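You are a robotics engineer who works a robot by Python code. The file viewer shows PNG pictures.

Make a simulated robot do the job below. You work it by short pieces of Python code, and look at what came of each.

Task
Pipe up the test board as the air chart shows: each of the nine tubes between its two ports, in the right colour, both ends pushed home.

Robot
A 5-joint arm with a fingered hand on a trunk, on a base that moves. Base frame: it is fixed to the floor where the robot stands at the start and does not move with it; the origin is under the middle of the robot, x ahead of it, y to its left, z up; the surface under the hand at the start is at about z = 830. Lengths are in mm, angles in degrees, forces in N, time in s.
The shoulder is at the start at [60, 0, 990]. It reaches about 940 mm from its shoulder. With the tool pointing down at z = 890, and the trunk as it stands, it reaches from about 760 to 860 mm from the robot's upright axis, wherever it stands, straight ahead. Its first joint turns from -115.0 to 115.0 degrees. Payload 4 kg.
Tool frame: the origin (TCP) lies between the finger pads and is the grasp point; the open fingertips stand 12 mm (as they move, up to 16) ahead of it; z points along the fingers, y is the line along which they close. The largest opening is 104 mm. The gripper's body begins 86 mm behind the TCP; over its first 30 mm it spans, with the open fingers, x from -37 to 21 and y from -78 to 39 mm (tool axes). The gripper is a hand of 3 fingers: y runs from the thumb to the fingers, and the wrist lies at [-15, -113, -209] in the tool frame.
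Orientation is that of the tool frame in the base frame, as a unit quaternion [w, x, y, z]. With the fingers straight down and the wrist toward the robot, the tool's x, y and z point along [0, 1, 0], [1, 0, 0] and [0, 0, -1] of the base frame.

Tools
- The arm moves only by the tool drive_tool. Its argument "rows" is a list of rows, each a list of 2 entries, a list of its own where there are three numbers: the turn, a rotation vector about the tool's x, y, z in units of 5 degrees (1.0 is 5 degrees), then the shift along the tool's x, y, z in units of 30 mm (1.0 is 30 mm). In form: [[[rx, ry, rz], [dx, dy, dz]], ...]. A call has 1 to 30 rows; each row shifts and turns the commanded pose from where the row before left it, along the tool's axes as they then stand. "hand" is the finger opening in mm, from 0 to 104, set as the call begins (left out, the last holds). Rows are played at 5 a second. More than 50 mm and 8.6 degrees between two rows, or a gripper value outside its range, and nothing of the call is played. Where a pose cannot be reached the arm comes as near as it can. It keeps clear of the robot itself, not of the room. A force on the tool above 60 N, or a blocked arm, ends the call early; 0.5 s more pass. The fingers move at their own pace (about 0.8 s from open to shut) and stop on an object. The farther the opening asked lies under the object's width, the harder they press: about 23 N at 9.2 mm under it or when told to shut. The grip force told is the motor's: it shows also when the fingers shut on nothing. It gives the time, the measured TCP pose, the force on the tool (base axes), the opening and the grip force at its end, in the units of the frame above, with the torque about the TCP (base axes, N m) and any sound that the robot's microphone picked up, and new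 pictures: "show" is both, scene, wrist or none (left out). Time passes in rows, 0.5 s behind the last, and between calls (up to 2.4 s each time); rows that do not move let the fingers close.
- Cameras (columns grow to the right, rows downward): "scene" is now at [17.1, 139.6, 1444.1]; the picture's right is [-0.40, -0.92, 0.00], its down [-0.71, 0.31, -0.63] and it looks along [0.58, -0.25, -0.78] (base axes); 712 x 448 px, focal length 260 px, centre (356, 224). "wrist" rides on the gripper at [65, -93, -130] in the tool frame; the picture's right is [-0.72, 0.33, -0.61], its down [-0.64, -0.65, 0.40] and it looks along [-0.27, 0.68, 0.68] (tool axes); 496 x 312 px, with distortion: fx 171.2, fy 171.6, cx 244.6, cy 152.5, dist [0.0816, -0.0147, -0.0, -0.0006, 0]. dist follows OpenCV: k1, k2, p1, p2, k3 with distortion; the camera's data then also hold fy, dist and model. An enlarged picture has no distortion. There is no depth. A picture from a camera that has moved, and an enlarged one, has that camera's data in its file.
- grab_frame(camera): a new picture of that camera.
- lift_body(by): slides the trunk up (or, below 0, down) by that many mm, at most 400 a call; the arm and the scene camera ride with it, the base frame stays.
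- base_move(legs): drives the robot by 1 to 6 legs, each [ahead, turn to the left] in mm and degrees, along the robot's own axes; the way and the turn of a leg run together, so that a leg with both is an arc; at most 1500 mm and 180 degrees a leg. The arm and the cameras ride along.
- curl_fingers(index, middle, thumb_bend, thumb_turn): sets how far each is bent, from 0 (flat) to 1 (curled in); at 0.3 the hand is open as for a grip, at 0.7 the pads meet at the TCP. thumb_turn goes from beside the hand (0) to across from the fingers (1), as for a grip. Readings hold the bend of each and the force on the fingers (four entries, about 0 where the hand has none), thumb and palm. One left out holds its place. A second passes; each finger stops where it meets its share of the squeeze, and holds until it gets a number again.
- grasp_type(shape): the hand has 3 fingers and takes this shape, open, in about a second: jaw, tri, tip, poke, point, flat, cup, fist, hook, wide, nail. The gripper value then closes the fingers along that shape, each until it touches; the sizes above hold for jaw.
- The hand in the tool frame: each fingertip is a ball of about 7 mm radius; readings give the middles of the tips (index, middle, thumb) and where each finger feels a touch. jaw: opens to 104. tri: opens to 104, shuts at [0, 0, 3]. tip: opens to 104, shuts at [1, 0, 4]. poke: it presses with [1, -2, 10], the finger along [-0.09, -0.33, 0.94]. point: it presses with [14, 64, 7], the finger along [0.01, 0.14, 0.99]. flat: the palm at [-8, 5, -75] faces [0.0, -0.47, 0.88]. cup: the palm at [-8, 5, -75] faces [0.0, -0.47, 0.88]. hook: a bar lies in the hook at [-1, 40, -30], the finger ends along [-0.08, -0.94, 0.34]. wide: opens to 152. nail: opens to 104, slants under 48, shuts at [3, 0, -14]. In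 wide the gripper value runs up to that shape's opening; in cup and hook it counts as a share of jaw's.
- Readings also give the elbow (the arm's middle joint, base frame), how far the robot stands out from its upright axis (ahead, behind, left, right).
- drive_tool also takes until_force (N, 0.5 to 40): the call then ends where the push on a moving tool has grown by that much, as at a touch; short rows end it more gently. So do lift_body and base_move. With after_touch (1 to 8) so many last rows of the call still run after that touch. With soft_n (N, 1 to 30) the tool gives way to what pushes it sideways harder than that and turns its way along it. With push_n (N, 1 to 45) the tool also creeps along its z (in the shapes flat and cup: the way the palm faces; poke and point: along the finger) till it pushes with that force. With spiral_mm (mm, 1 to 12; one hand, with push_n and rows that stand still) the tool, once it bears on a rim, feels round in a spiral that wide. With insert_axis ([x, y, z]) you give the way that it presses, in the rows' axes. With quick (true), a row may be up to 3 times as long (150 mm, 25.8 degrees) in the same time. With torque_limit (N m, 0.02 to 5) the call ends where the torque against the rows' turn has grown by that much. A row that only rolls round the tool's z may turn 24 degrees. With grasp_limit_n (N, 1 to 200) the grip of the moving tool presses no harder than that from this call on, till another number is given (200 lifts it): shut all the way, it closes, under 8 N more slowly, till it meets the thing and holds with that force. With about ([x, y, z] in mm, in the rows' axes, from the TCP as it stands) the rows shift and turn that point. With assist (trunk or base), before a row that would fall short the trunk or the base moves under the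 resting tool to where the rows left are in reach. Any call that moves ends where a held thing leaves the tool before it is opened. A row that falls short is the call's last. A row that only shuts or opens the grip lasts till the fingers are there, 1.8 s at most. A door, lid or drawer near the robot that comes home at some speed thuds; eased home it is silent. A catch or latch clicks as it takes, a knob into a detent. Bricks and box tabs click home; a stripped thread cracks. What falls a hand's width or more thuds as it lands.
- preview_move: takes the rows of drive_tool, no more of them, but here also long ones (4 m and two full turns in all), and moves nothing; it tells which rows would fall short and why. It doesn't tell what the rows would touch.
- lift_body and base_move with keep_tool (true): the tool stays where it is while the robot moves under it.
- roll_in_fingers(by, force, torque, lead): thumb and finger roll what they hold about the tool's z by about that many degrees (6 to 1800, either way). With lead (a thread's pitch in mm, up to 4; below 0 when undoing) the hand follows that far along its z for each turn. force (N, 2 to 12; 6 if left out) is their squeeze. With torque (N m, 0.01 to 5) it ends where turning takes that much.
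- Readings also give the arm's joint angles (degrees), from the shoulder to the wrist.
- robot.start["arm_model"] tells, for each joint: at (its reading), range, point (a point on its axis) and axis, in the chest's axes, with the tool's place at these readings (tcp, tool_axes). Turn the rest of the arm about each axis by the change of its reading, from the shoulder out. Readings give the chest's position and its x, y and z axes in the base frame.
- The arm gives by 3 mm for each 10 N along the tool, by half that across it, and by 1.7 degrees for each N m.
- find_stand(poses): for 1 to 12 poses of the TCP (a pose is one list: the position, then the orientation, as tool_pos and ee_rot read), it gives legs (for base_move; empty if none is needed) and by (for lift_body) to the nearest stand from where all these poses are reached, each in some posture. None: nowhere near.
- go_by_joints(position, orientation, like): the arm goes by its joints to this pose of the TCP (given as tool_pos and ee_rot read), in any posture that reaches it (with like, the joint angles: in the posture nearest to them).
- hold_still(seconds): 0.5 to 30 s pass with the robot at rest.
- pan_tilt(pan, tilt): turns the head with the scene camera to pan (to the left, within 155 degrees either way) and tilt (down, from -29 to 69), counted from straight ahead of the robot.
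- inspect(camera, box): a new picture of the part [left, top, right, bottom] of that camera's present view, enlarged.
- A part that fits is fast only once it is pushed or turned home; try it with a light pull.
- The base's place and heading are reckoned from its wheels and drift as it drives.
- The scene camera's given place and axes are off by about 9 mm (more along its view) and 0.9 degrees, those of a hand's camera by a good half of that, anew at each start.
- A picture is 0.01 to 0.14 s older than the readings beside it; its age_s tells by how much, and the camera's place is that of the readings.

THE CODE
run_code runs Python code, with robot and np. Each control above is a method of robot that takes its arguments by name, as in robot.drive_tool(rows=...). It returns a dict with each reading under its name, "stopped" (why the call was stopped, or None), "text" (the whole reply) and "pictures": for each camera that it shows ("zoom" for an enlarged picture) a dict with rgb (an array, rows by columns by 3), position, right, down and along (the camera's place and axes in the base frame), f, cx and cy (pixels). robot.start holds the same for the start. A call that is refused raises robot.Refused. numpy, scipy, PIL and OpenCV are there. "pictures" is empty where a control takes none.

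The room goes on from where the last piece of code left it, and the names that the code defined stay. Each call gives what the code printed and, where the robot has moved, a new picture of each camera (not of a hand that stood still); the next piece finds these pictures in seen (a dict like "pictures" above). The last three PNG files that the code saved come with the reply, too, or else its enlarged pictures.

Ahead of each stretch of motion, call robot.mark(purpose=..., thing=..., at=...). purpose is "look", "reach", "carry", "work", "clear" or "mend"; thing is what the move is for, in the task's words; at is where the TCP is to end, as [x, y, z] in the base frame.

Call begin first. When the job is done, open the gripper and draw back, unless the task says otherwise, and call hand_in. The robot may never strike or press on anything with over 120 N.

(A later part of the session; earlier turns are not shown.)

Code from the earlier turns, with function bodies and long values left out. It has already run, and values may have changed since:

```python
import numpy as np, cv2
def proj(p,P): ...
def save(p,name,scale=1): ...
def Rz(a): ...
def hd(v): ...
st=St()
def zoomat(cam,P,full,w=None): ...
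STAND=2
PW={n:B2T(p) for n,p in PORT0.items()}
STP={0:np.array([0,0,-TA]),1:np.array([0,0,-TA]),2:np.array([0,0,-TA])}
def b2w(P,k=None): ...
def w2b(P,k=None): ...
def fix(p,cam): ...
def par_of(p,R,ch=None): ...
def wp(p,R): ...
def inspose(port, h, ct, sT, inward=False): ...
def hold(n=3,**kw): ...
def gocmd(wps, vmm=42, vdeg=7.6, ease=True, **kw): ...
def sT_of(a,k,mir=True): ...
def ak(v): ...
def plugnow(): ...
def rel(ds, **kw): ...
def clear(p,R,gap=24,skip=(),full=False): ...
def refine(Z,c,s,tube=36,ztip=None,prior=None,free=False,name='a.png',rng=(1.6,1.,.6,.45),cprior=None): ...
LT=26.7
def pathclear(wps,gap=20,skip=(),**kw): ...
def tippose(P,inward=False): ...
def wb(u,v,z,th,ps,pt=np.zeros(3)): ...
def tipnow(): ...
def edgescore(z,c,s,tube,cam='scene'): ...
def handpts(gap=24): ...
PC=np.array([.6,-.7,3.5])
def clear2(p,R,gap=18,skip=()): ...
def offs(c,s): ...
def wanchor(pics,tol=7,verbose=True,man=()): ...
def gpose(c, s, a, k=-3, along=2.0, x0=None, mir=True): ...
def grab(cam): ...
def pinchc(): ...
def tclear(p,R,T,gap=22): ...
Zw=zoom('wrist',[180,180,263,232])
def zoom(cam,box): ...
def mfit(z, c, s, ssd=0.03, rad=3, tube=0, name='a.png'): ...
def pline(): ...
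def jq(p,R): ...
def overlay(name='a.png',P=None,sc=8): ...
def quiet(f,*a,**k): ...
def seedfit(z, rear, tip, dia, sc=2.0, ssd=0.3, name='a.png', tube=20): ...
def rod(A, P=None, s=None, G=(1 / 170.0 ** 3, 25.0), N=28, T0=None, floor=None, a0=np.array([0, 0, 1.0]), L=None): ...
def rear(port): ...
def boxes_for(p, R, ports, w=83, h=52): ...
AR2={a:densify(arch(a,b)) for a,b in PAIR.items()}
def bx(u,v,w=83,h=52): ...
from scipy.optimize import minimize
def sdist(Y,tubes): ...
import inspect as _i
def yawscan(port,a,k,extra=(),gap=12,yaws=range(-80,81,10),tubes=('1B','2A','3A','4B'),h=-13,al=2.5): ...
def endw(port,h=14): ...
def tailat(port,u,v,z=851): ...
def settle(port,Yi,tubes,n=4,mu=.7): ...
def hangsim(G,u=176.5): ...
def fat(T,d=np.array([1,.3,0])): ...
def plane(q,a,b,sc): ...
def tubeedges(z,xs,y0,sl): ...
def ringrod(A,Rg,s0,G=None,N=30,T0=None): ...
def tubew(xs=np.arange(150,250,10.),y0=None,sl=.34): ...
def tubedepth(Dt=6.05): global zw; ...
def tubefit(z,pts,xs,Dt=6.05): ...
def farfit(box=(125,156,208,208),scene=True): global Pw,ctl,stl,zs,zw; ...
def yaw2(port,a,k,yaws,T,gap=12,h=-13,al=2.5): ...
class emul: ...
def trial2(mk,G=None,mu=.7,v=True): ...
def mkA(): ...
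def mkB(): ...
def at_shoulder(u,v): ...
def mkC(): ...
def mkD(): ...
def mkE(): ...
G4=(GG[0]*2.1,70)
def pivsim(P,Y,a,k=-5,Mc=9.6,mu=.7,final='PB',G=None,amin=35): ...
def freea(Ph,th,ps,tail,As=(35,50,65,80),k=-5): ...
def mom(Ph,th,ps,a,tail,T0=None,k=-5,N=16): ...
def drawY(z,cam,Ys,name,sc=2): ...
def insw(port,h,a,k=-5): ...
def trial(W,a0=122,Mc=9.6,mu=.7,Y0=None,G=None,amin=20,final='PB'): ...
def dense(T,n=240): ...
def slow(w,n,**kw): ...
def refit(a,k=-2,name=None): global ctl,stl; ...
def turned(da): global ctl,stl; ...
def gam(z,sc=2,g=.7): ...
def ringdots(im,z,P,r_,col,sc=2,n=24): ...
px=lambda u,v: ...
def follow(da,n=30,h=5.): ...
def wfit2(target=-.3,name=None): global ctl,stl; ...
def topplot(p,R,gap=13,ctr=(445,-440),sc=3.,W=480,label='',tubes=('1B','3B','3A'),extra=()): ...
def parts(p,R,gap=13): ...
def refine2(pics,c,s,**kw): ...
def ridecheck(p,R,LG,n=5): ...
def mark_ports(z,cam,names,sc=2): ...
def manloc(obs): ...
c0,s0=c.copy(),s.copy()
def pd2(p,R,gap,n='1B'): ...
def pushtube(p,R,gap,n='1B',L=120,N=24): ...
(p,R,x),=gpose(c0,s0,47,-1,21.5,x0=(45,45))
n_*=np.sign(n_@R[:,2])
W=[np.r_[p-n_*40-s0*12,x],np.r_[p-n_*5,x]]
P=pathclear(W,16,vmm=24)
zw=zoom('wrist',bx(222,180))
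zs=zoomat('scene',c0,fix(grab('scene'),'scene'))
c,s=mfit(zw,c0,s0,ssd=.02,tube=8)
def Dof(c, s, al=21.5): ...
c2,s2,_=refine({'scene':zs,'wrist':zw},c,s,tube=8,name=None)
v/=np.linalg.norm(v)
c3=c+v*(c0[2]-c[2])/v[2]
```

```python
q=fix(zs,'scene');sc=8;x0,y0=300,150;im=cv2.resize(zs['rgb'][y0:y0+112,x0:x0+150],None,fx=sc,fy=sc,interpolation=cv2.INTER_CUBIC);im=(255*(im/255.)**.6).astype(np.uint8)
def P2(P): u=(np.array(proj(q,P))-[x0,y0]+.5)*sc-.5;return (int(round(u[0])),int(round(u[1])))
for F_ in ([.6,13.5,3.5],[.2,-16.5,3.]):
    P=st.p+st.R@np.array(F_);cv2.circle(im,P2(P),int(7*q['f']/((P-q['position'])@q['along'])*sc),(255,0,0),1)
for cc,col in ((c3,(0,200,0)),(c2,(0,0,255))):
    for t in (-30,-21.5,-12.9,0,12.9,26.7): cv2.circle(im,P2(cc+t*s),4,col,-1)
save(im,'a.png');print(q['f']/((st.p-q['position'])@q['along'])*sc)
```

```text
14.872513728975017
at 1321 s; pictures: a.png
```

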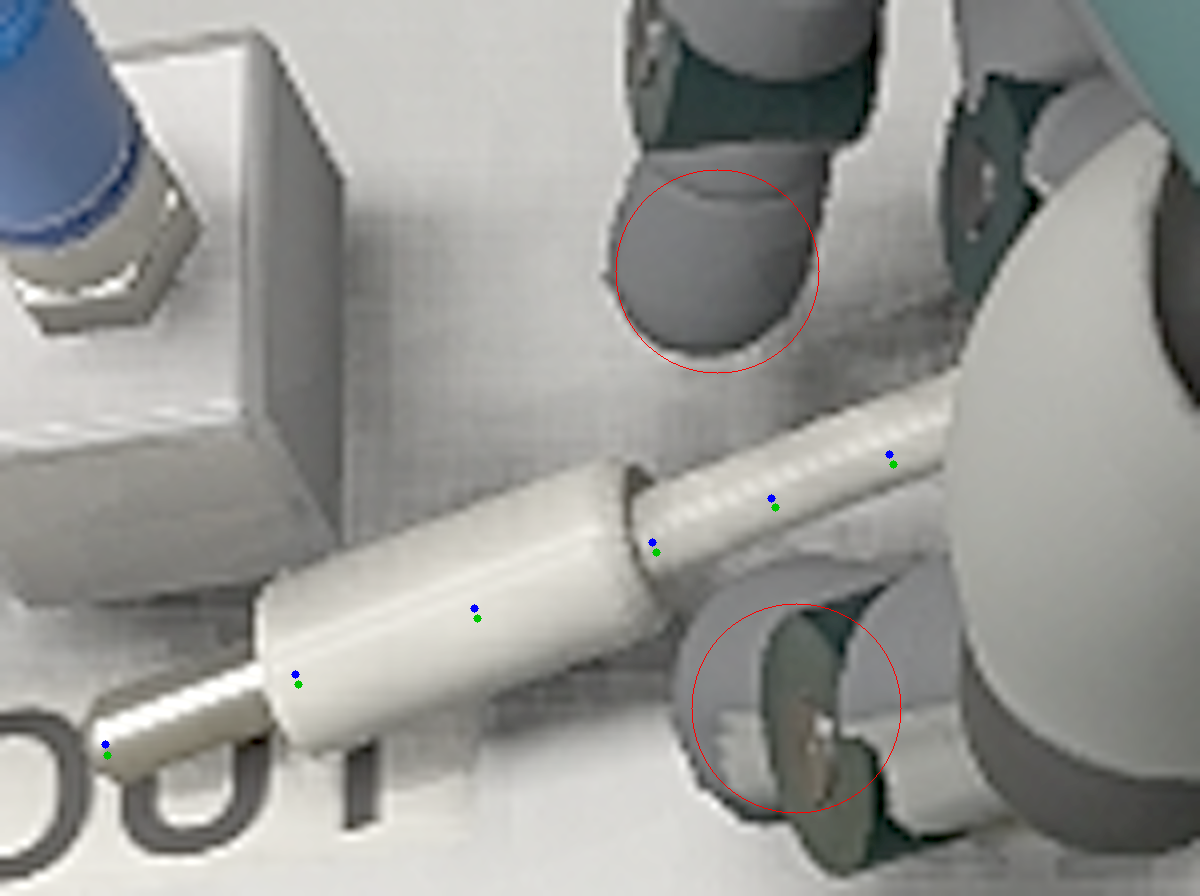

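```python
n_=np.cross(st.R[:,1],s);n_/=np.linalg.norm(n_);n_*=np.sign(n_@st.R[:,2]);mv=4.7*n_-.8*st.R[:,1];print(mv,clear2(st.p+mv,st.R,16))
rel([mv*.55,mv*.45,[0,0,0],[0,0,0]])
zw=zoom('wrist',bx(222,180));c,s=mfit(zw,c,s,ssd=.02,tube=8);v=(c-fix(zw,'wrist')['position']);v/=np.linalg.norm(v);c3=c+v*(c0[2]-c[2])/v[2]
for nm,cc in (('mono',c),('on board',c3)): print(nm,np.round(Dof(cc,s),2),b2w(cc),np.round(quiet(offs,cc,s)[0],2))
print(st.r['fingertips'])
```

```text
[-0.37 -1.1  -4.62] (2.9, 16.7, [0.0, -21.0, -13.0])
t 1322 None pos [ 332.3 -346.7  857. ] F [0.3, -0.9, -0.6] [-0.45, 0.08, 0.02] fing [0.0, 0.0, 0.1, 0.0, 0.0, 0.0] []
cost 4 n [65] c [ 328.87 -324.3   850.84] hd 94 pitch -13 sd [0.38 0.21 0.55] [0.5 0.5] 
score 125
outward -1.0 along 20.6 toward index 0.2 skew 1 a,k [46. -0.]
mono [ 0.01 -2.    0.15 -1.07  0.56 -0.83] [ 345.29 -332.4   850.84] -1.04
on board [ 0.01 -1.15  0.94 -0.47  0.56 -0.83] [ 346.18 -331.96  849.53] 0.23
[[0.8, 12.9, 3.4], [-8.6, -2.8, -47.4], [0.1, -16.8, 3.0]]
at 1322 s; pictures: scene, wrist, a.png
```

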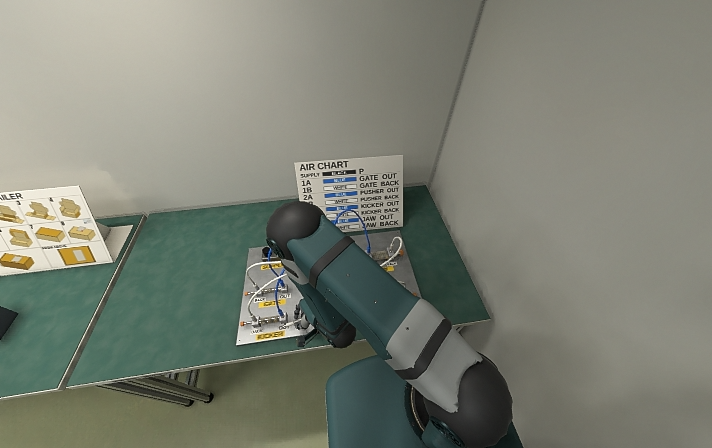

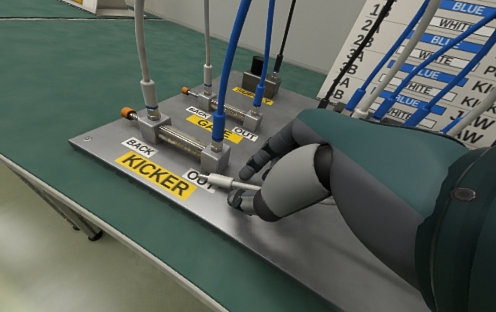

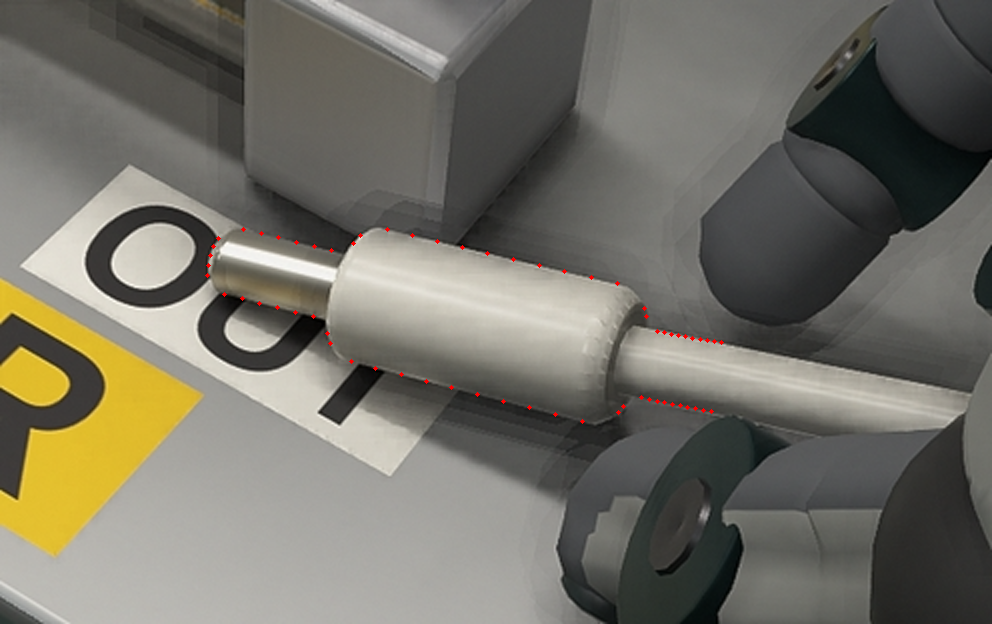

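```python
cpre=c3.copy();r=hold(4,hand=0,grasp_limit_n=10)
zw=zoom('wrist',bx(222,180));c,s=mfit(zw,c,s,ssd=.05,tube=3);v=(c-fix(zw,'wrist')['position']);v/=np.linalg.norm(v);c3=c+v*(c0[2]-c[2])/v[2]
for nm,cc in (('mono',c),('on board',c3)): print(nm,np.round(Dof(cc,s),2),b2w(cc),np.round(quiet(offs,cc,s)[0],2))
zs=zoom('scene',[262,300,322,338]);save(gam(zs,2),'b.png')
```

```text
t 1324 None gap 0.0 grip 10.3 [0.0, 0.0, 0.0, 0.0, 0.1, 0.0] [[1.1, 7.2, 5.4], [-8.9, -3.3, -51.0], [-0.4, -9.9, 4.1]] None [0.22, -0.03, -0.06]
cost 9 n [54] c [ 327.39 -322.04  849.1 ] hd 94 pitch -12 sd [0.48 0.27 0.69] [0.8 0.8] 
score 114
outward 0.1 along 22.6 toward index 0.5 skew 6 a,k [47. -0.]
mono [ 2.12 -3.41  1.87  1.41  0.55 -0.83] [ 343.69 -330.23  849.1 ] 0.06
on board [ 2.12 -3.68  1.6   1.21  0.55 -0.83] [ 343.4  -330.38  849.53] -0.37
at 1324 s; pictures: scene, wrist, a.png, b.png
```

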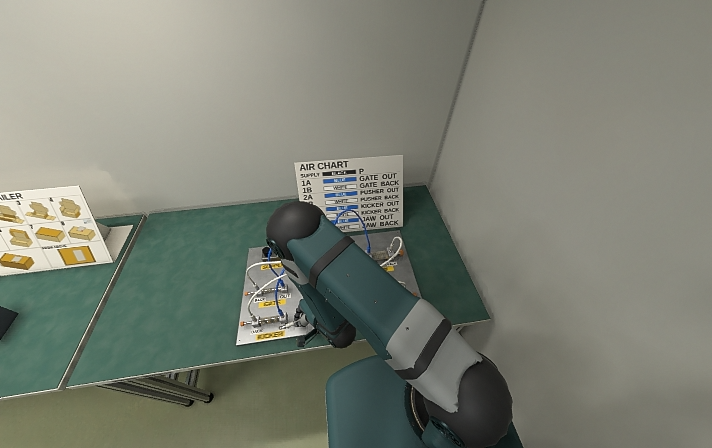

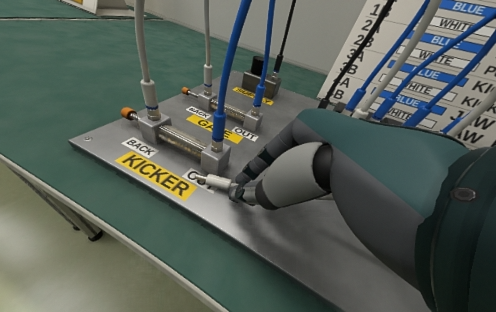

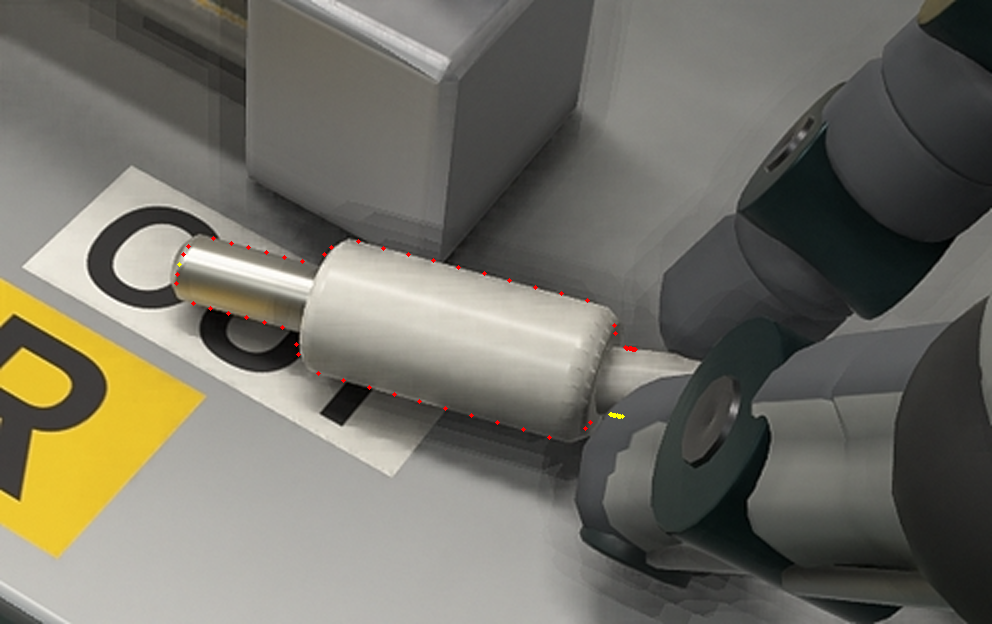

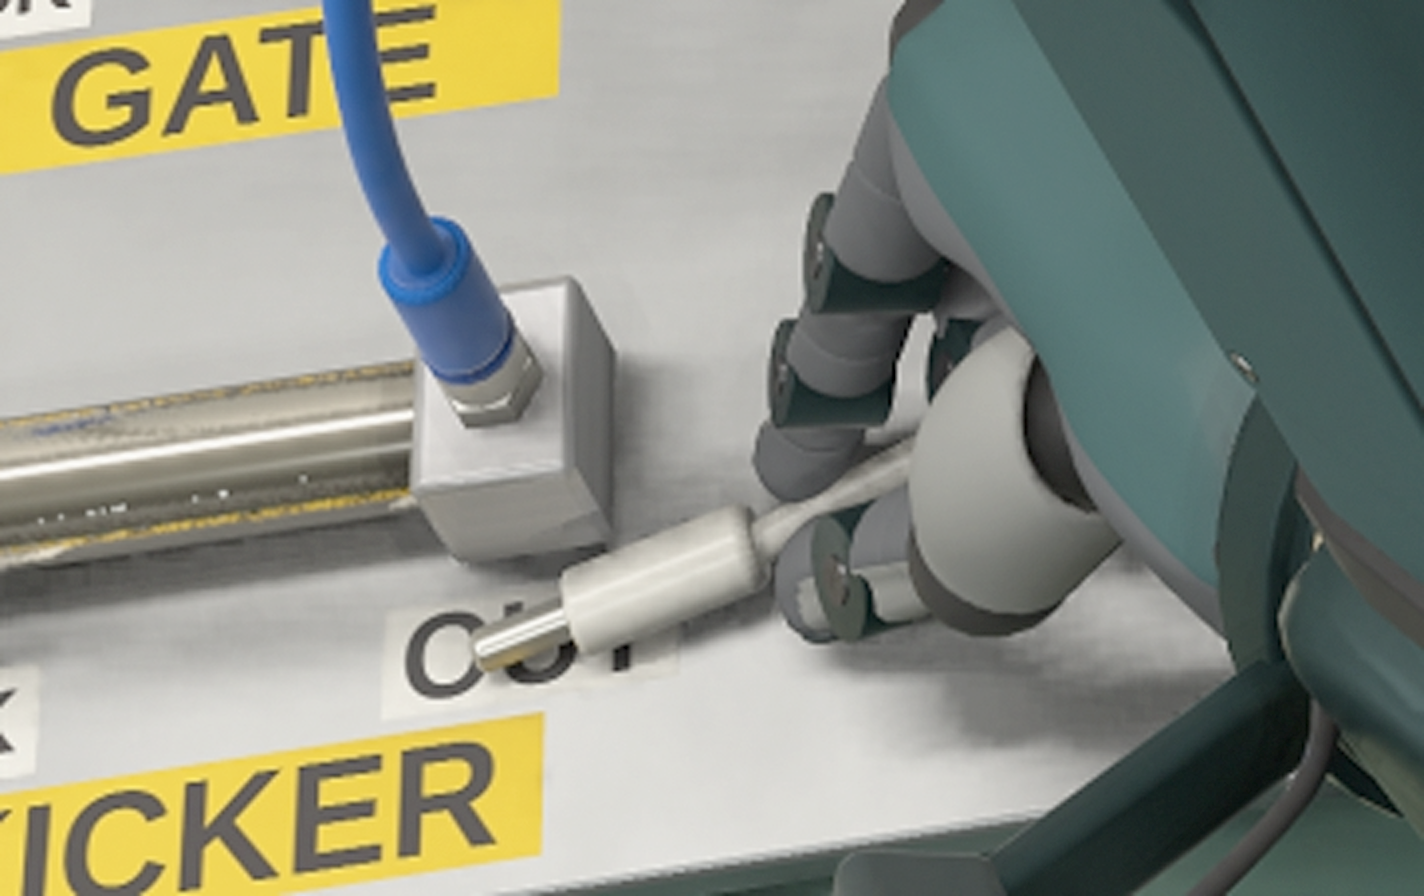

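```python
ctl=st.R.T@(c3-st.p);stl=st.R.T@s;print(ctl,stl,ak(stl),par_of(st.p,st.R))
def tz(name='a.png',w=83):
    global Zw
    Zw=zoom('wrist',[170,154,253,206]);im=cv2.resize(Zw['rgb'],None,fx=2,fy=2,interpolation=cv2.INTER_CUBIC);im=(255*(im/255.)**.75).astype(np.uint8)
    u=proj(fix(Zw,'wrist'),st.p+st.R@np.array([.95,-1.4,3.25]))*2;cv2.drawMarker(im,(int(u[0]),int(u[1])),(255,0,0),cv2.MARKER_CROSS,14,1);save(dict(rgb=im),name,1);return u
we=endw('2B',12);He=b2w(we[:3]);print(He,we[3:])
W=[wb(353,-364,882,36,26),wb(368,-402,925,32,-8),wb(402,-448,958,32,-42),wb(He[0]-18,He[1]-1,He[2]+1,we[3],we[4]+2),we]
P=pathclear(W,1,skip=('2B',),vmm=30);Rb=Rz(STP[STAND][2]);T0=None
for p,R in P:
    cc=b2w(p+R@ctl);ss=Rb@R@stl;Y,T0,M=rod(rear('PB'),cc,ss,G=G4,N=20,T0=T0);tp=cc+LT*ss
    print(tp.round(),'hd %.0f p %.0f'%(hd(ss),np.degrees(np.arcsin(ss[2]))),jq(p,R)[1][2:4],'m %.0f |M| %.0f'%(-M@(Rb@R[:,1]),np.linalg.norm(M)),'tipclr %.0f'%sdist(tp[None],())[0],[tclear(p,R,AR2[k],1)[0] for k in ('1B','3B','3A')],'apex',Y[np.argmax(Y[:,2])].round(),'u@-610 %.0f'%np.interp(-610,Y[3:-3,1],Y[3:-3,0]))
print(boxes_for(*P[-1],['2B','1B','3B','4B','2A','1A','3A']))
```

```text
[17.33 -3.77 18.97] [ 0.73 -0.    0.68] (np.float64(47.16060032304302), np.float64(-0.23382338916068052)) (np.float64(39.49193522630594), np.float64(42.18803567853362))
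[ 454.06 -461.91  964.81] [ 32.72 -60.65]
n 15 all ok True qmin [-41.  46.   0. 133.   0. -77. -61.] qmax [-29.  66.   0. 146.   0. -65.  38.]
[9.5, 19.8, 29.7, 39.2, 48.6, 57.8, 62.1, 61.9, 58.5, 51.0, 44.9, 40.7, 38.0, 32.9, 31.3]
[ 339. -307.  849.] hd 99 p -14 [133, -70] m -2 |M| 2 tipclr 8 [67, 105, 42] apex [ 377. -621.  997.] u@-610 377
[ 338. -313.  856.] hd 102 p -18 [134, -72] m -1 |M| 2 tipclr 11 [69, 94, 40] apex [ 384. -626. 1004.] u@-610 385
[ 339. -321.  863.] hd 105 p -23 [136, -73] m -1 |M| 2 tipclr 10 [71, 84, 40] apex [ 390. -609. 1011.] u@-610 390
[ 340. -331.  869.] hd 107 p -28 [138, -74] m -0 |M| 1 tipclr 13 [72, 74, 45] apex [ 394. -615. 1019.] u@-610 395
[ 343. -343.  874.] hd 109 p -33 [140, -76] m -0 |M| 1 tipclr 23 [73, 66, 48] apex [ 399. -599. 1028.] u@-610 398
[ 348. -356.  879.] hd 110 p -39 [141, -77] m 0 |M| 1 tipclr 36 [71, 61, 49] apex [ 401. -606. 1037.] u@-610 400
[ 353. -370.  884.] hd 111 p -45 [143, -77] m 1 |M| 1 tipclr 43 [68, 57, 50] apex [ 404. -591. 1046.] u@-610 402
[ 360. -385.  889.] hd 113 p -52 [144, -76] m 1 |M| 1 tipclr 48 [63, 53, 51] apex [ 404. -598. 1055.] u@-610 403
[ 368. -401.  895.] hd 114 p -58 [145, -75] m 1 |M| 1 tipclr 54 [58, 49, 54] apex [ 407. -583. 1065.] u@-610 404
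[ 379. -418.  900.] hd 114 p -65 [146, -74] m 1 |M| 1 tipclr 50 [51, 45, 55] apex [ 407. -591. 1074.] u@-610 404
[ 391. -434.  905.] hd 115 p -72 [146, -73] m 1 |M| 2 tipclr 42 [41, 41, 56] apex [ 406. -598. 1081.] u@-610 404
[ 405. -448.  909.] hd 115 p -78 [146, -72] m 1 |M| 3 tipclr 35 [32, 36, 56] apex [ 408. -580. 1087.] u@-610 403
[ 423. -462.  912.] hd 117 p -85 [145, -69] m 1 |M| 4 tipclr 28 [22, 29, 55] apex [ 409. -583. 1092.] u@-610 403
[ 445. -466.  913.] hd 119 p -89 [142, -66] m 0 |M| 4 tipclr 13 [6, 15, 48] apex [ 414. -581. 1091.] u@-610 406
[ 455. -466.  912.] hd -170 p -90 [141, -65] m -0 |M| 5 tipclr 12 [-3, 10, 45] apex [ 418. -580. 1089.] u@-610 408
{'2B': (array([184., 175.]), 201), '1B': (array([198., 146.]), 212), '3B': (array([167., 208.]), 196), '4B': (array([147., 249.]), 197), '2A': (array([206., 195.]), 263), '1A': (array([215., 172.]), 272), '3A': (array([195., 222.]), 260)}
at 1324 s; pictures: 2221_zoom.png
```

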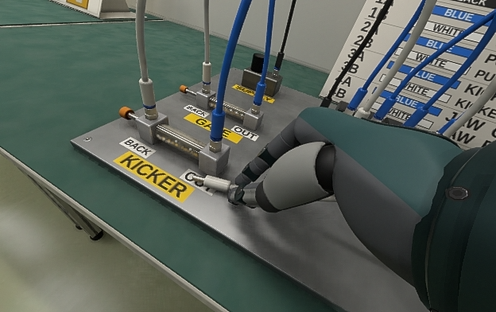

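```python
robot.mark(purpose='carry',thing='white tube 2B - PUSHER BACK, plug to 2B',at=we[:3].tolist())
r=gocmd(W,vmm=30,vdeg=7);print(r['fingertips'],r['finger_gap']);tz('b.png')
c,s=mfit(Zw,*plugnow(),ssd=.08,tube=3);zw=Zw;print(np.round(Dof(c,s),2))
gs=fix(grab('scene'),'scene');zs=zoomat('scene',w2b(PW['2B'])+[0,0,60],gs);save(zs,'c.png',2)
```

```text
t 1327 stop None pos [ 429.1 -459.7  965. ] err [-0.67  0.33  0.19] rot err 0.4 F [0.4, 0.6, 0.7] gap 0.0 grip 10.1
[[1.1, 7.2, 5.4], [-8.9, -2.9, -57.8], [-0.4, -9.9, 4.1]] 0.0
cost 10 n [48] c [ 431.67 -465.28  938.32] hd -83 pitch -83 sd [0.93 0.21 0.38] [0.4 1.4] 
score 86
outward 0.5 along 23.7 toward index -0.3 skew 0 a,k [44. -6.]
[ 0.91 -1.95  1.49  2.57  0.58 -0.81]
at 1327 s; pictures: scene, wrist, b.png, a.png, c.png
```

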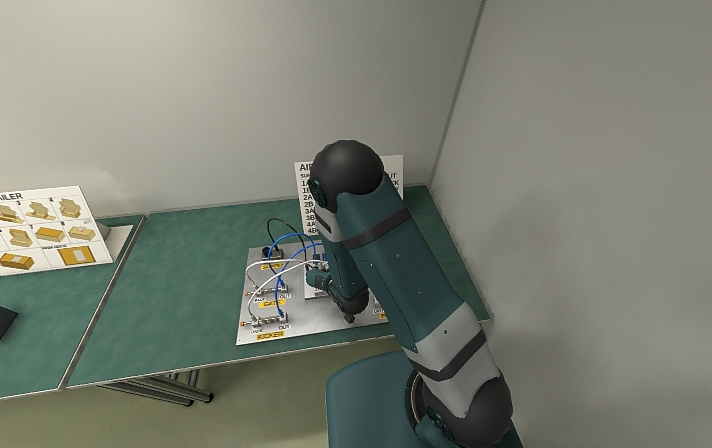

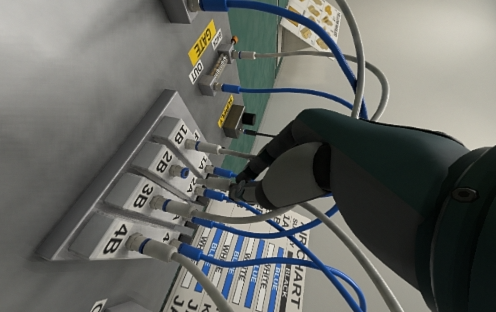

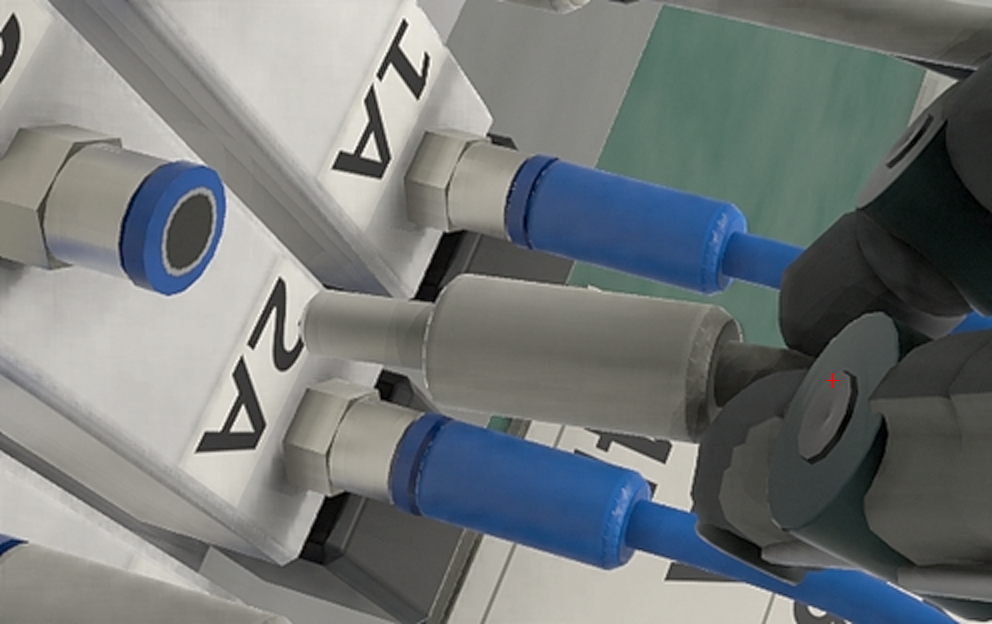

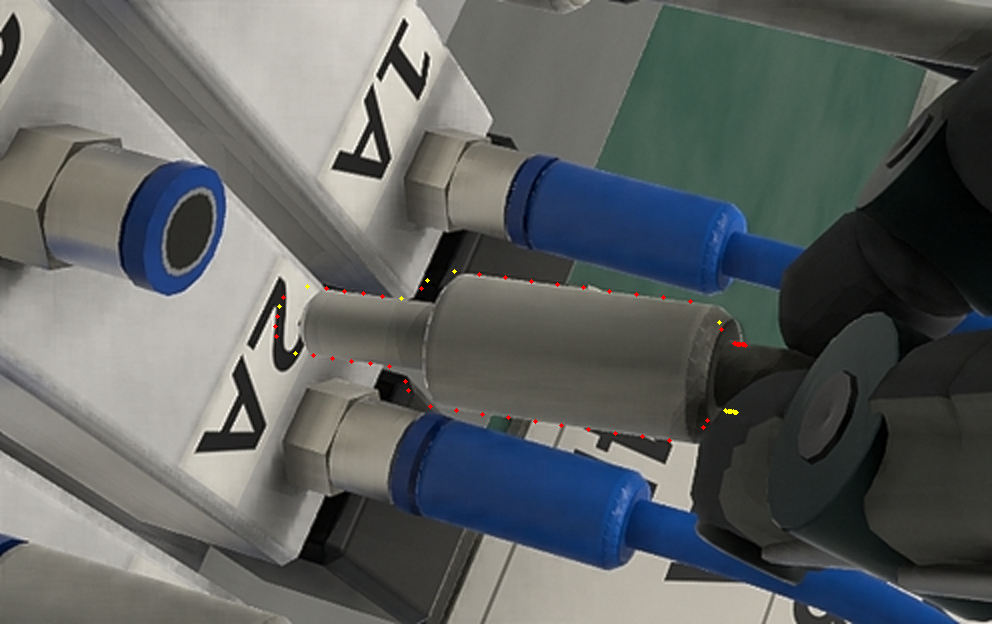

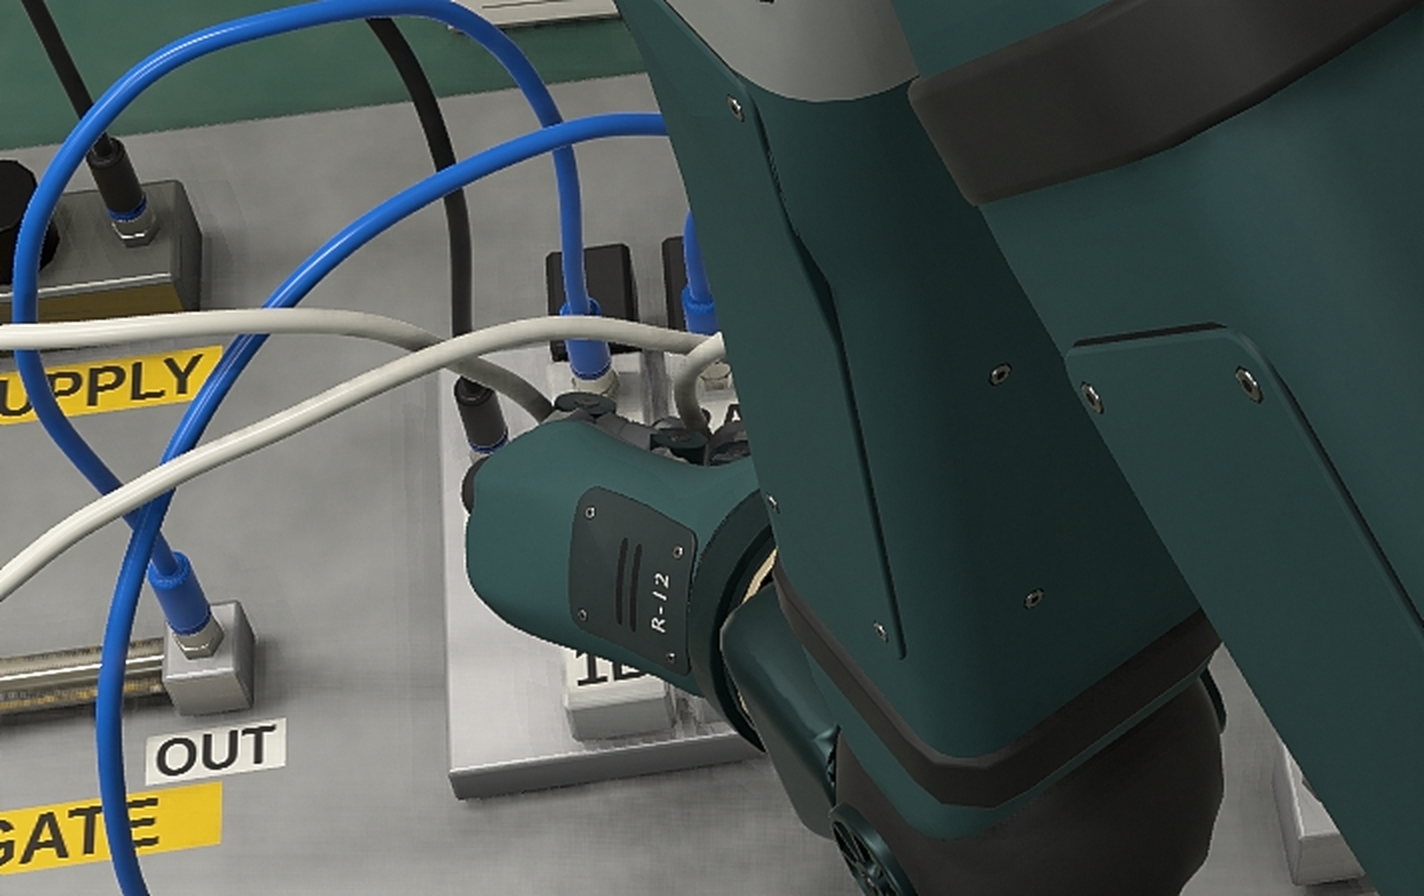

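```python
tz('b.png');c,s=seedfit(Zw,(722,375),(308,323),136,tube=3);zw=Zw;print(np.round(Dof(c,s),2),b2w(c+LT*s))
z2=zoom('wrist',bx(178,215,124,78));z3=zoom('wrist',bx(205,150));save(np.vstack([gam(z2),gam(z3)]),'c.png')
```

```text
cost 7 n [50] c [ 431.92 -465.    939.84] hd -50 pitch -82 sd [0.82 0.18 0.33] [0.2 1. ] 
score 103 board [ 456.5  -466.74  939.84] hd -47 pitch -82
outward -0.7 along 22.2 toward index -0.1 skew 3 a,k [41. -4.]
[ 0.88 -2.51  0.93  1.06  0.58 -0.81] [ 459.   -469.43  913.39]
at 1327 s; pictures: b.png, a.png, c.png
```

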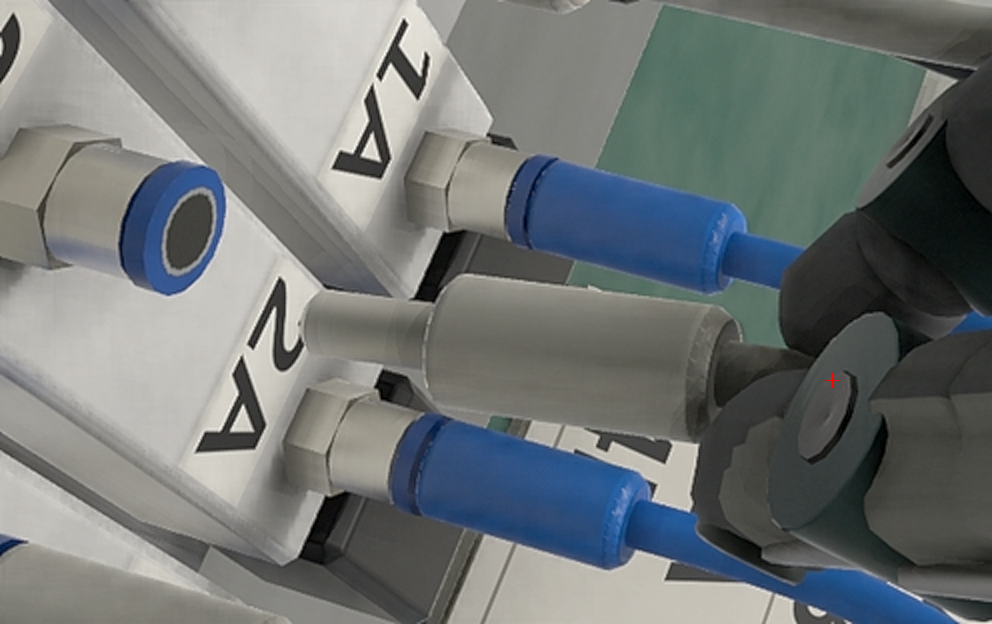

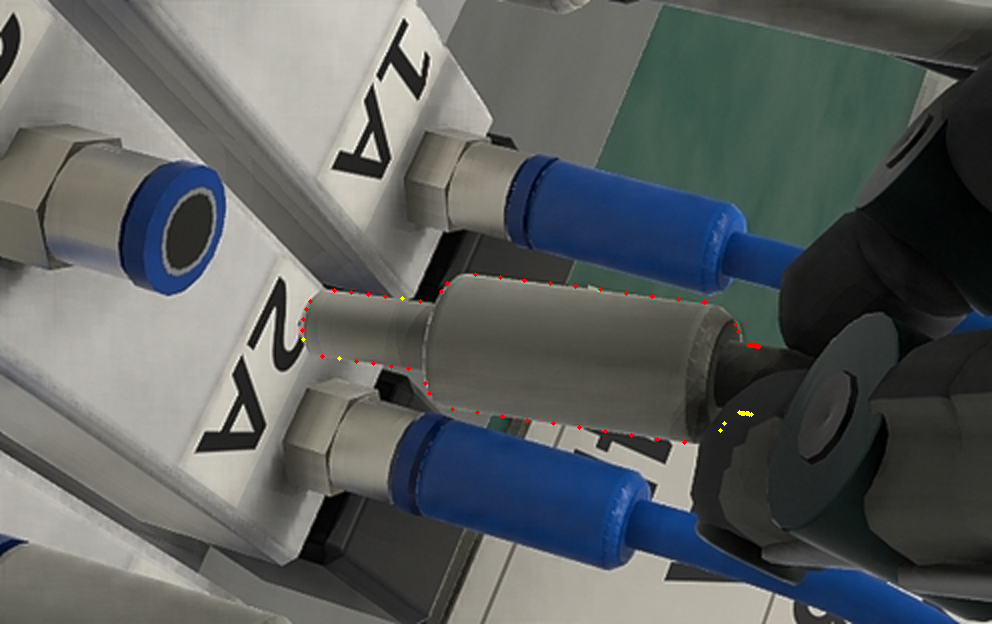

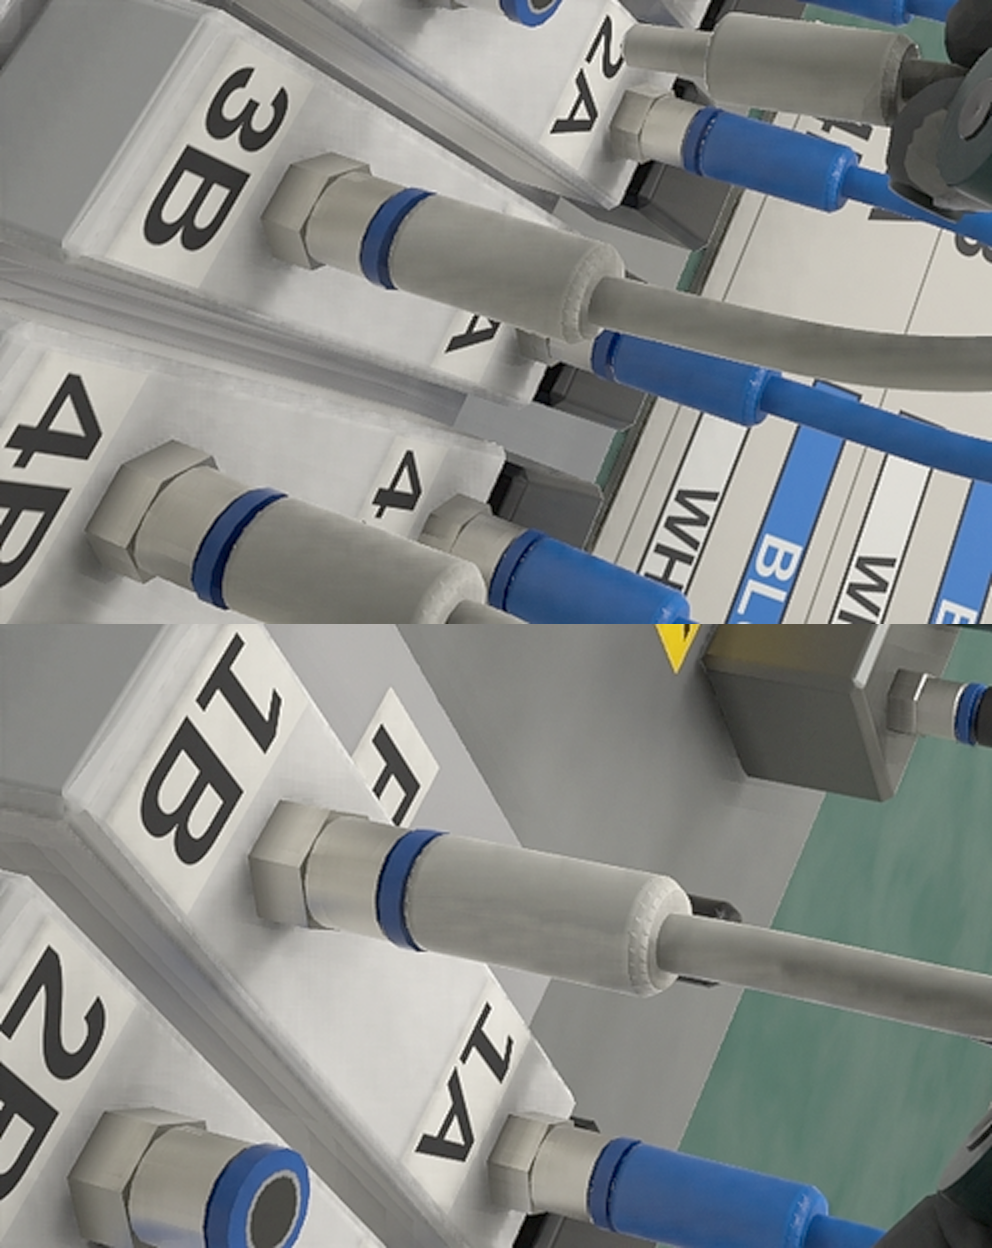

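```python
ctl=st.R.T@(c-st.p);stl=st.R.T@s
AN=wanchor([],man=[('2B',Zw,*px(191,231)),('1B',z3,*px(434.5,267.5)),('3B',z2,*px(409.5,242)),('4B',z2,*px(256.5,550)),('1A',Zw,*px(545.5,204)),('2A',Zw,*px(433.5,467.5))]);Pw=AN('2B');print(Pw-w2b(PW['2B']),tipnow()-Pw)
def pfit():
    global ctl,stl,zw
    tz('b.png');c0_,s0_=plugnow();best=None;q=fix(Zw,'wrist');pc=c0_-22*s0_
    for da in (-4,0,4):
        for dk in (-3,0,3):
            a_,k_=ak(stl);s1=st.R@sT_of(a_+da,k_+dk)
            for al in (21,23):
                try: c_,s_,_=quiet(refine,{'wrist':Zw},pc+al*s1,s1,tube=3,name=None,ssd=.3)
                except Exception: continue
                sc=edgescore(Zw,c_,s_,3,'wrist')
                if best is None or sc>best[0]: best=(sc,c_,s_)
    c_,s_,_=refine({'wrist':Zw},best[1],best[2],tube=3,name='d.png',ssd=.3,rng=(.6,.45));print('score %.0f'%best[0]);offs(c_,s_);ctl=st.R.T@(c_-st.p);stl=st.R.T@s_;zw=Zw;return c_,s_
p,R=tippose(Pw+[0,0,3.4]);e=st.p-st.cmd[0];print(e,par_of(p,R),jq(p,R),clear(p,R,1,('2B',)),[tclear(p,R,AR2[k],1) for k in ('1B','3B')])
r=gocmd([wp(p-.8*e*[1,1,0],R)],vmm=12,vdeg=2.5);hold(1);pfit();overlay(sc=8);print('tip-hole',tipnow()-Pw,plugnow()[1])
```

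```text
anchor [('2B', 0.29), ('1B', 0.07), ('3B', 0.47), ('4B', 0.22), ('1A', 0.07), ('2A', 0.1)] [ 0.92  0.76 -1.69 -0.02 -0.02  0.17] sd [0.41 0.23 0.28]
[ 0.96  0.74 -1.68] [ 2.83 -4.36 14.59]
[-0.67  0.33  0.19] (np.float64(34.28913186337786), np.float64(-51.79531321664347)) (True, [-28, 47, 140, -62, -52]) (23.2, [1.0, 16.0, -3.0]) [(-8, [2.0, 32.0, -23.0]), (8, [-4.0, 13.0, -90.0])]
t 1329 stop None pos [ 431.2 -460.9  956.5] err [-0.46  0.2   1.87] rot err 0.5 F [-1.3, -0.9, -0.5] gap 0.0 grip 10.0
t 1329 None gap 0.0 grip 10.2 [0.1, 0.1, 0.0, 0.0, 0.0, 0.1] [[1.1, 7.2, 5.4], [-8.9, -2.9, -57.8], [-0.4, -9.9, 4.1]] None [-0.53, -0.25, 0.0]
cost 8 n [52] c [ 432.09 -463.82  930.77] hd -120 pitch -89 sd [0.92 0.15 0.41] [0.9 0.7] 
score 110
outward -0.0 along 22.2 toward index 0.0 skew 2 a,k [41. -5.]
px/mm x [22. 10.] y [ 12. -43.] z [38.  5.] hole at [330. 321.]
tip-hole [ 0.35 -0.88  5.28] [-0.01 -0.02 -1.  ]
at 1329 s; pictures: scene, wrist, b.png, d.png, a.png
```

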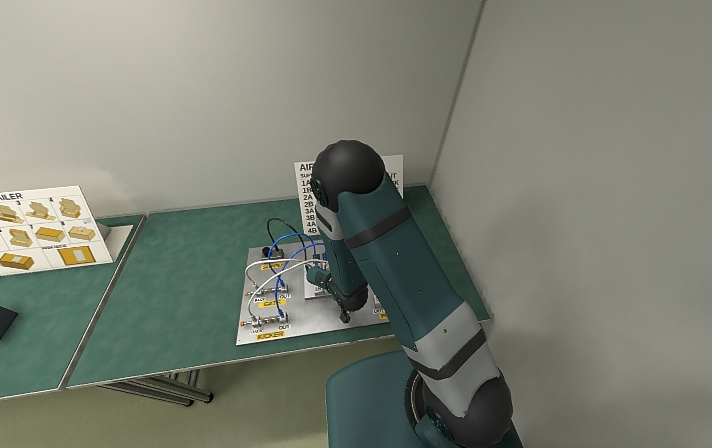

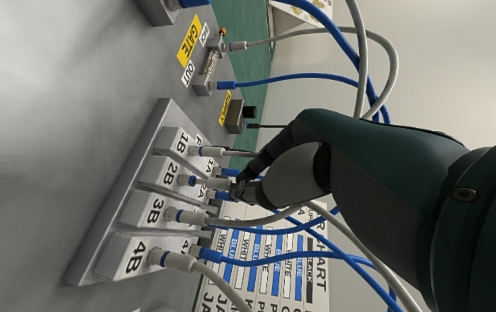

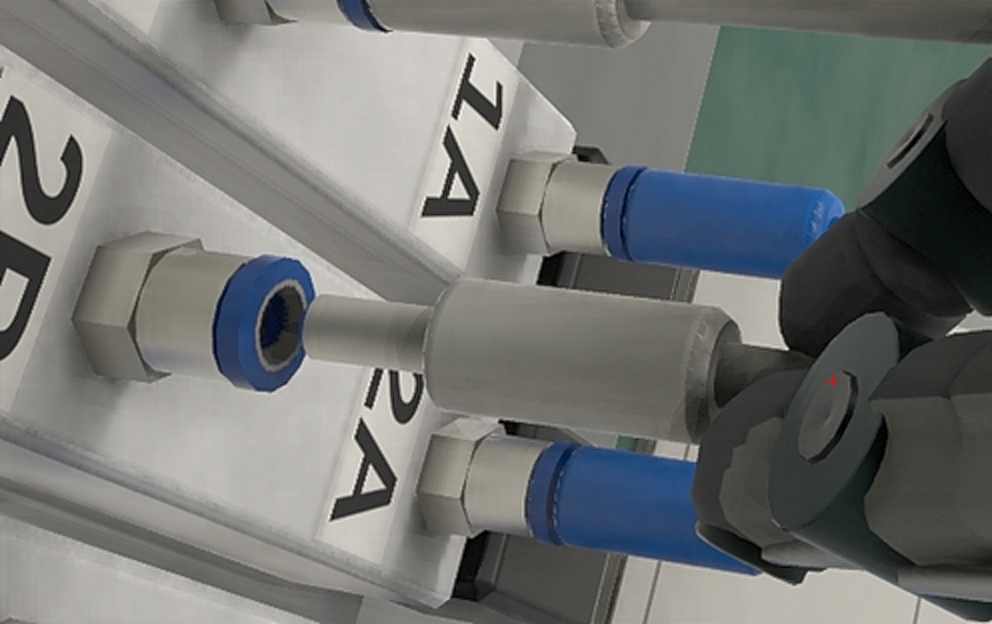

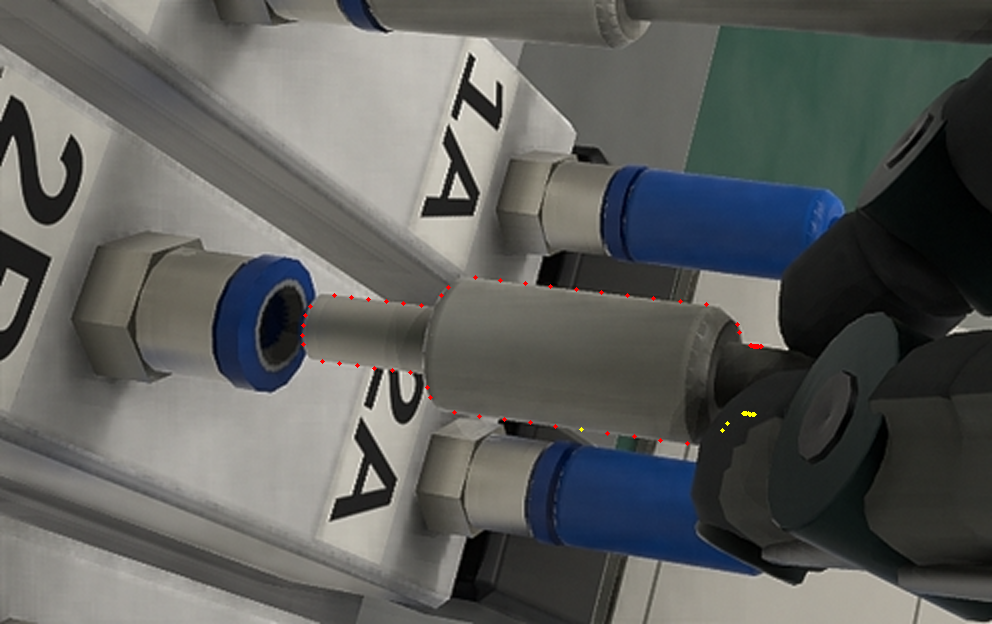

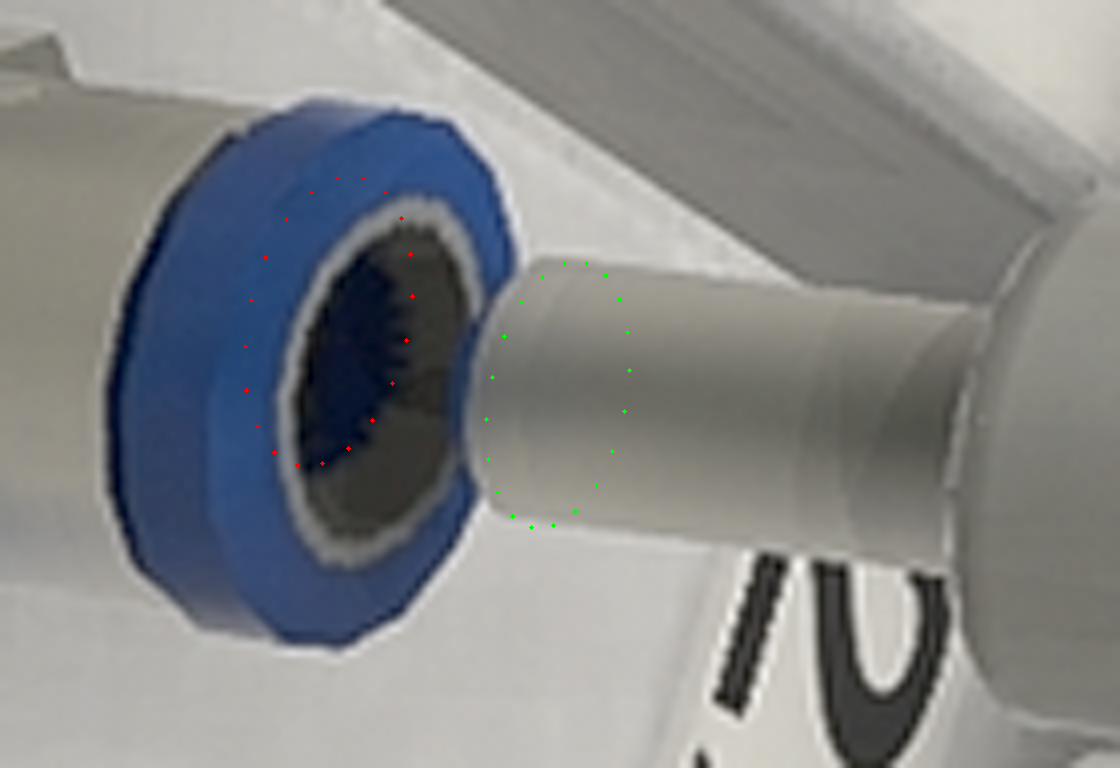

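```python
z2=zoom('wrist',bx(178,232,124,78));z3=zoom('wrist',bx(205,150));save(gam(z2),'a.png');save(gam(z3),'c.png')
```

```text
at 1329 s; pictures: a.png, c.png
```

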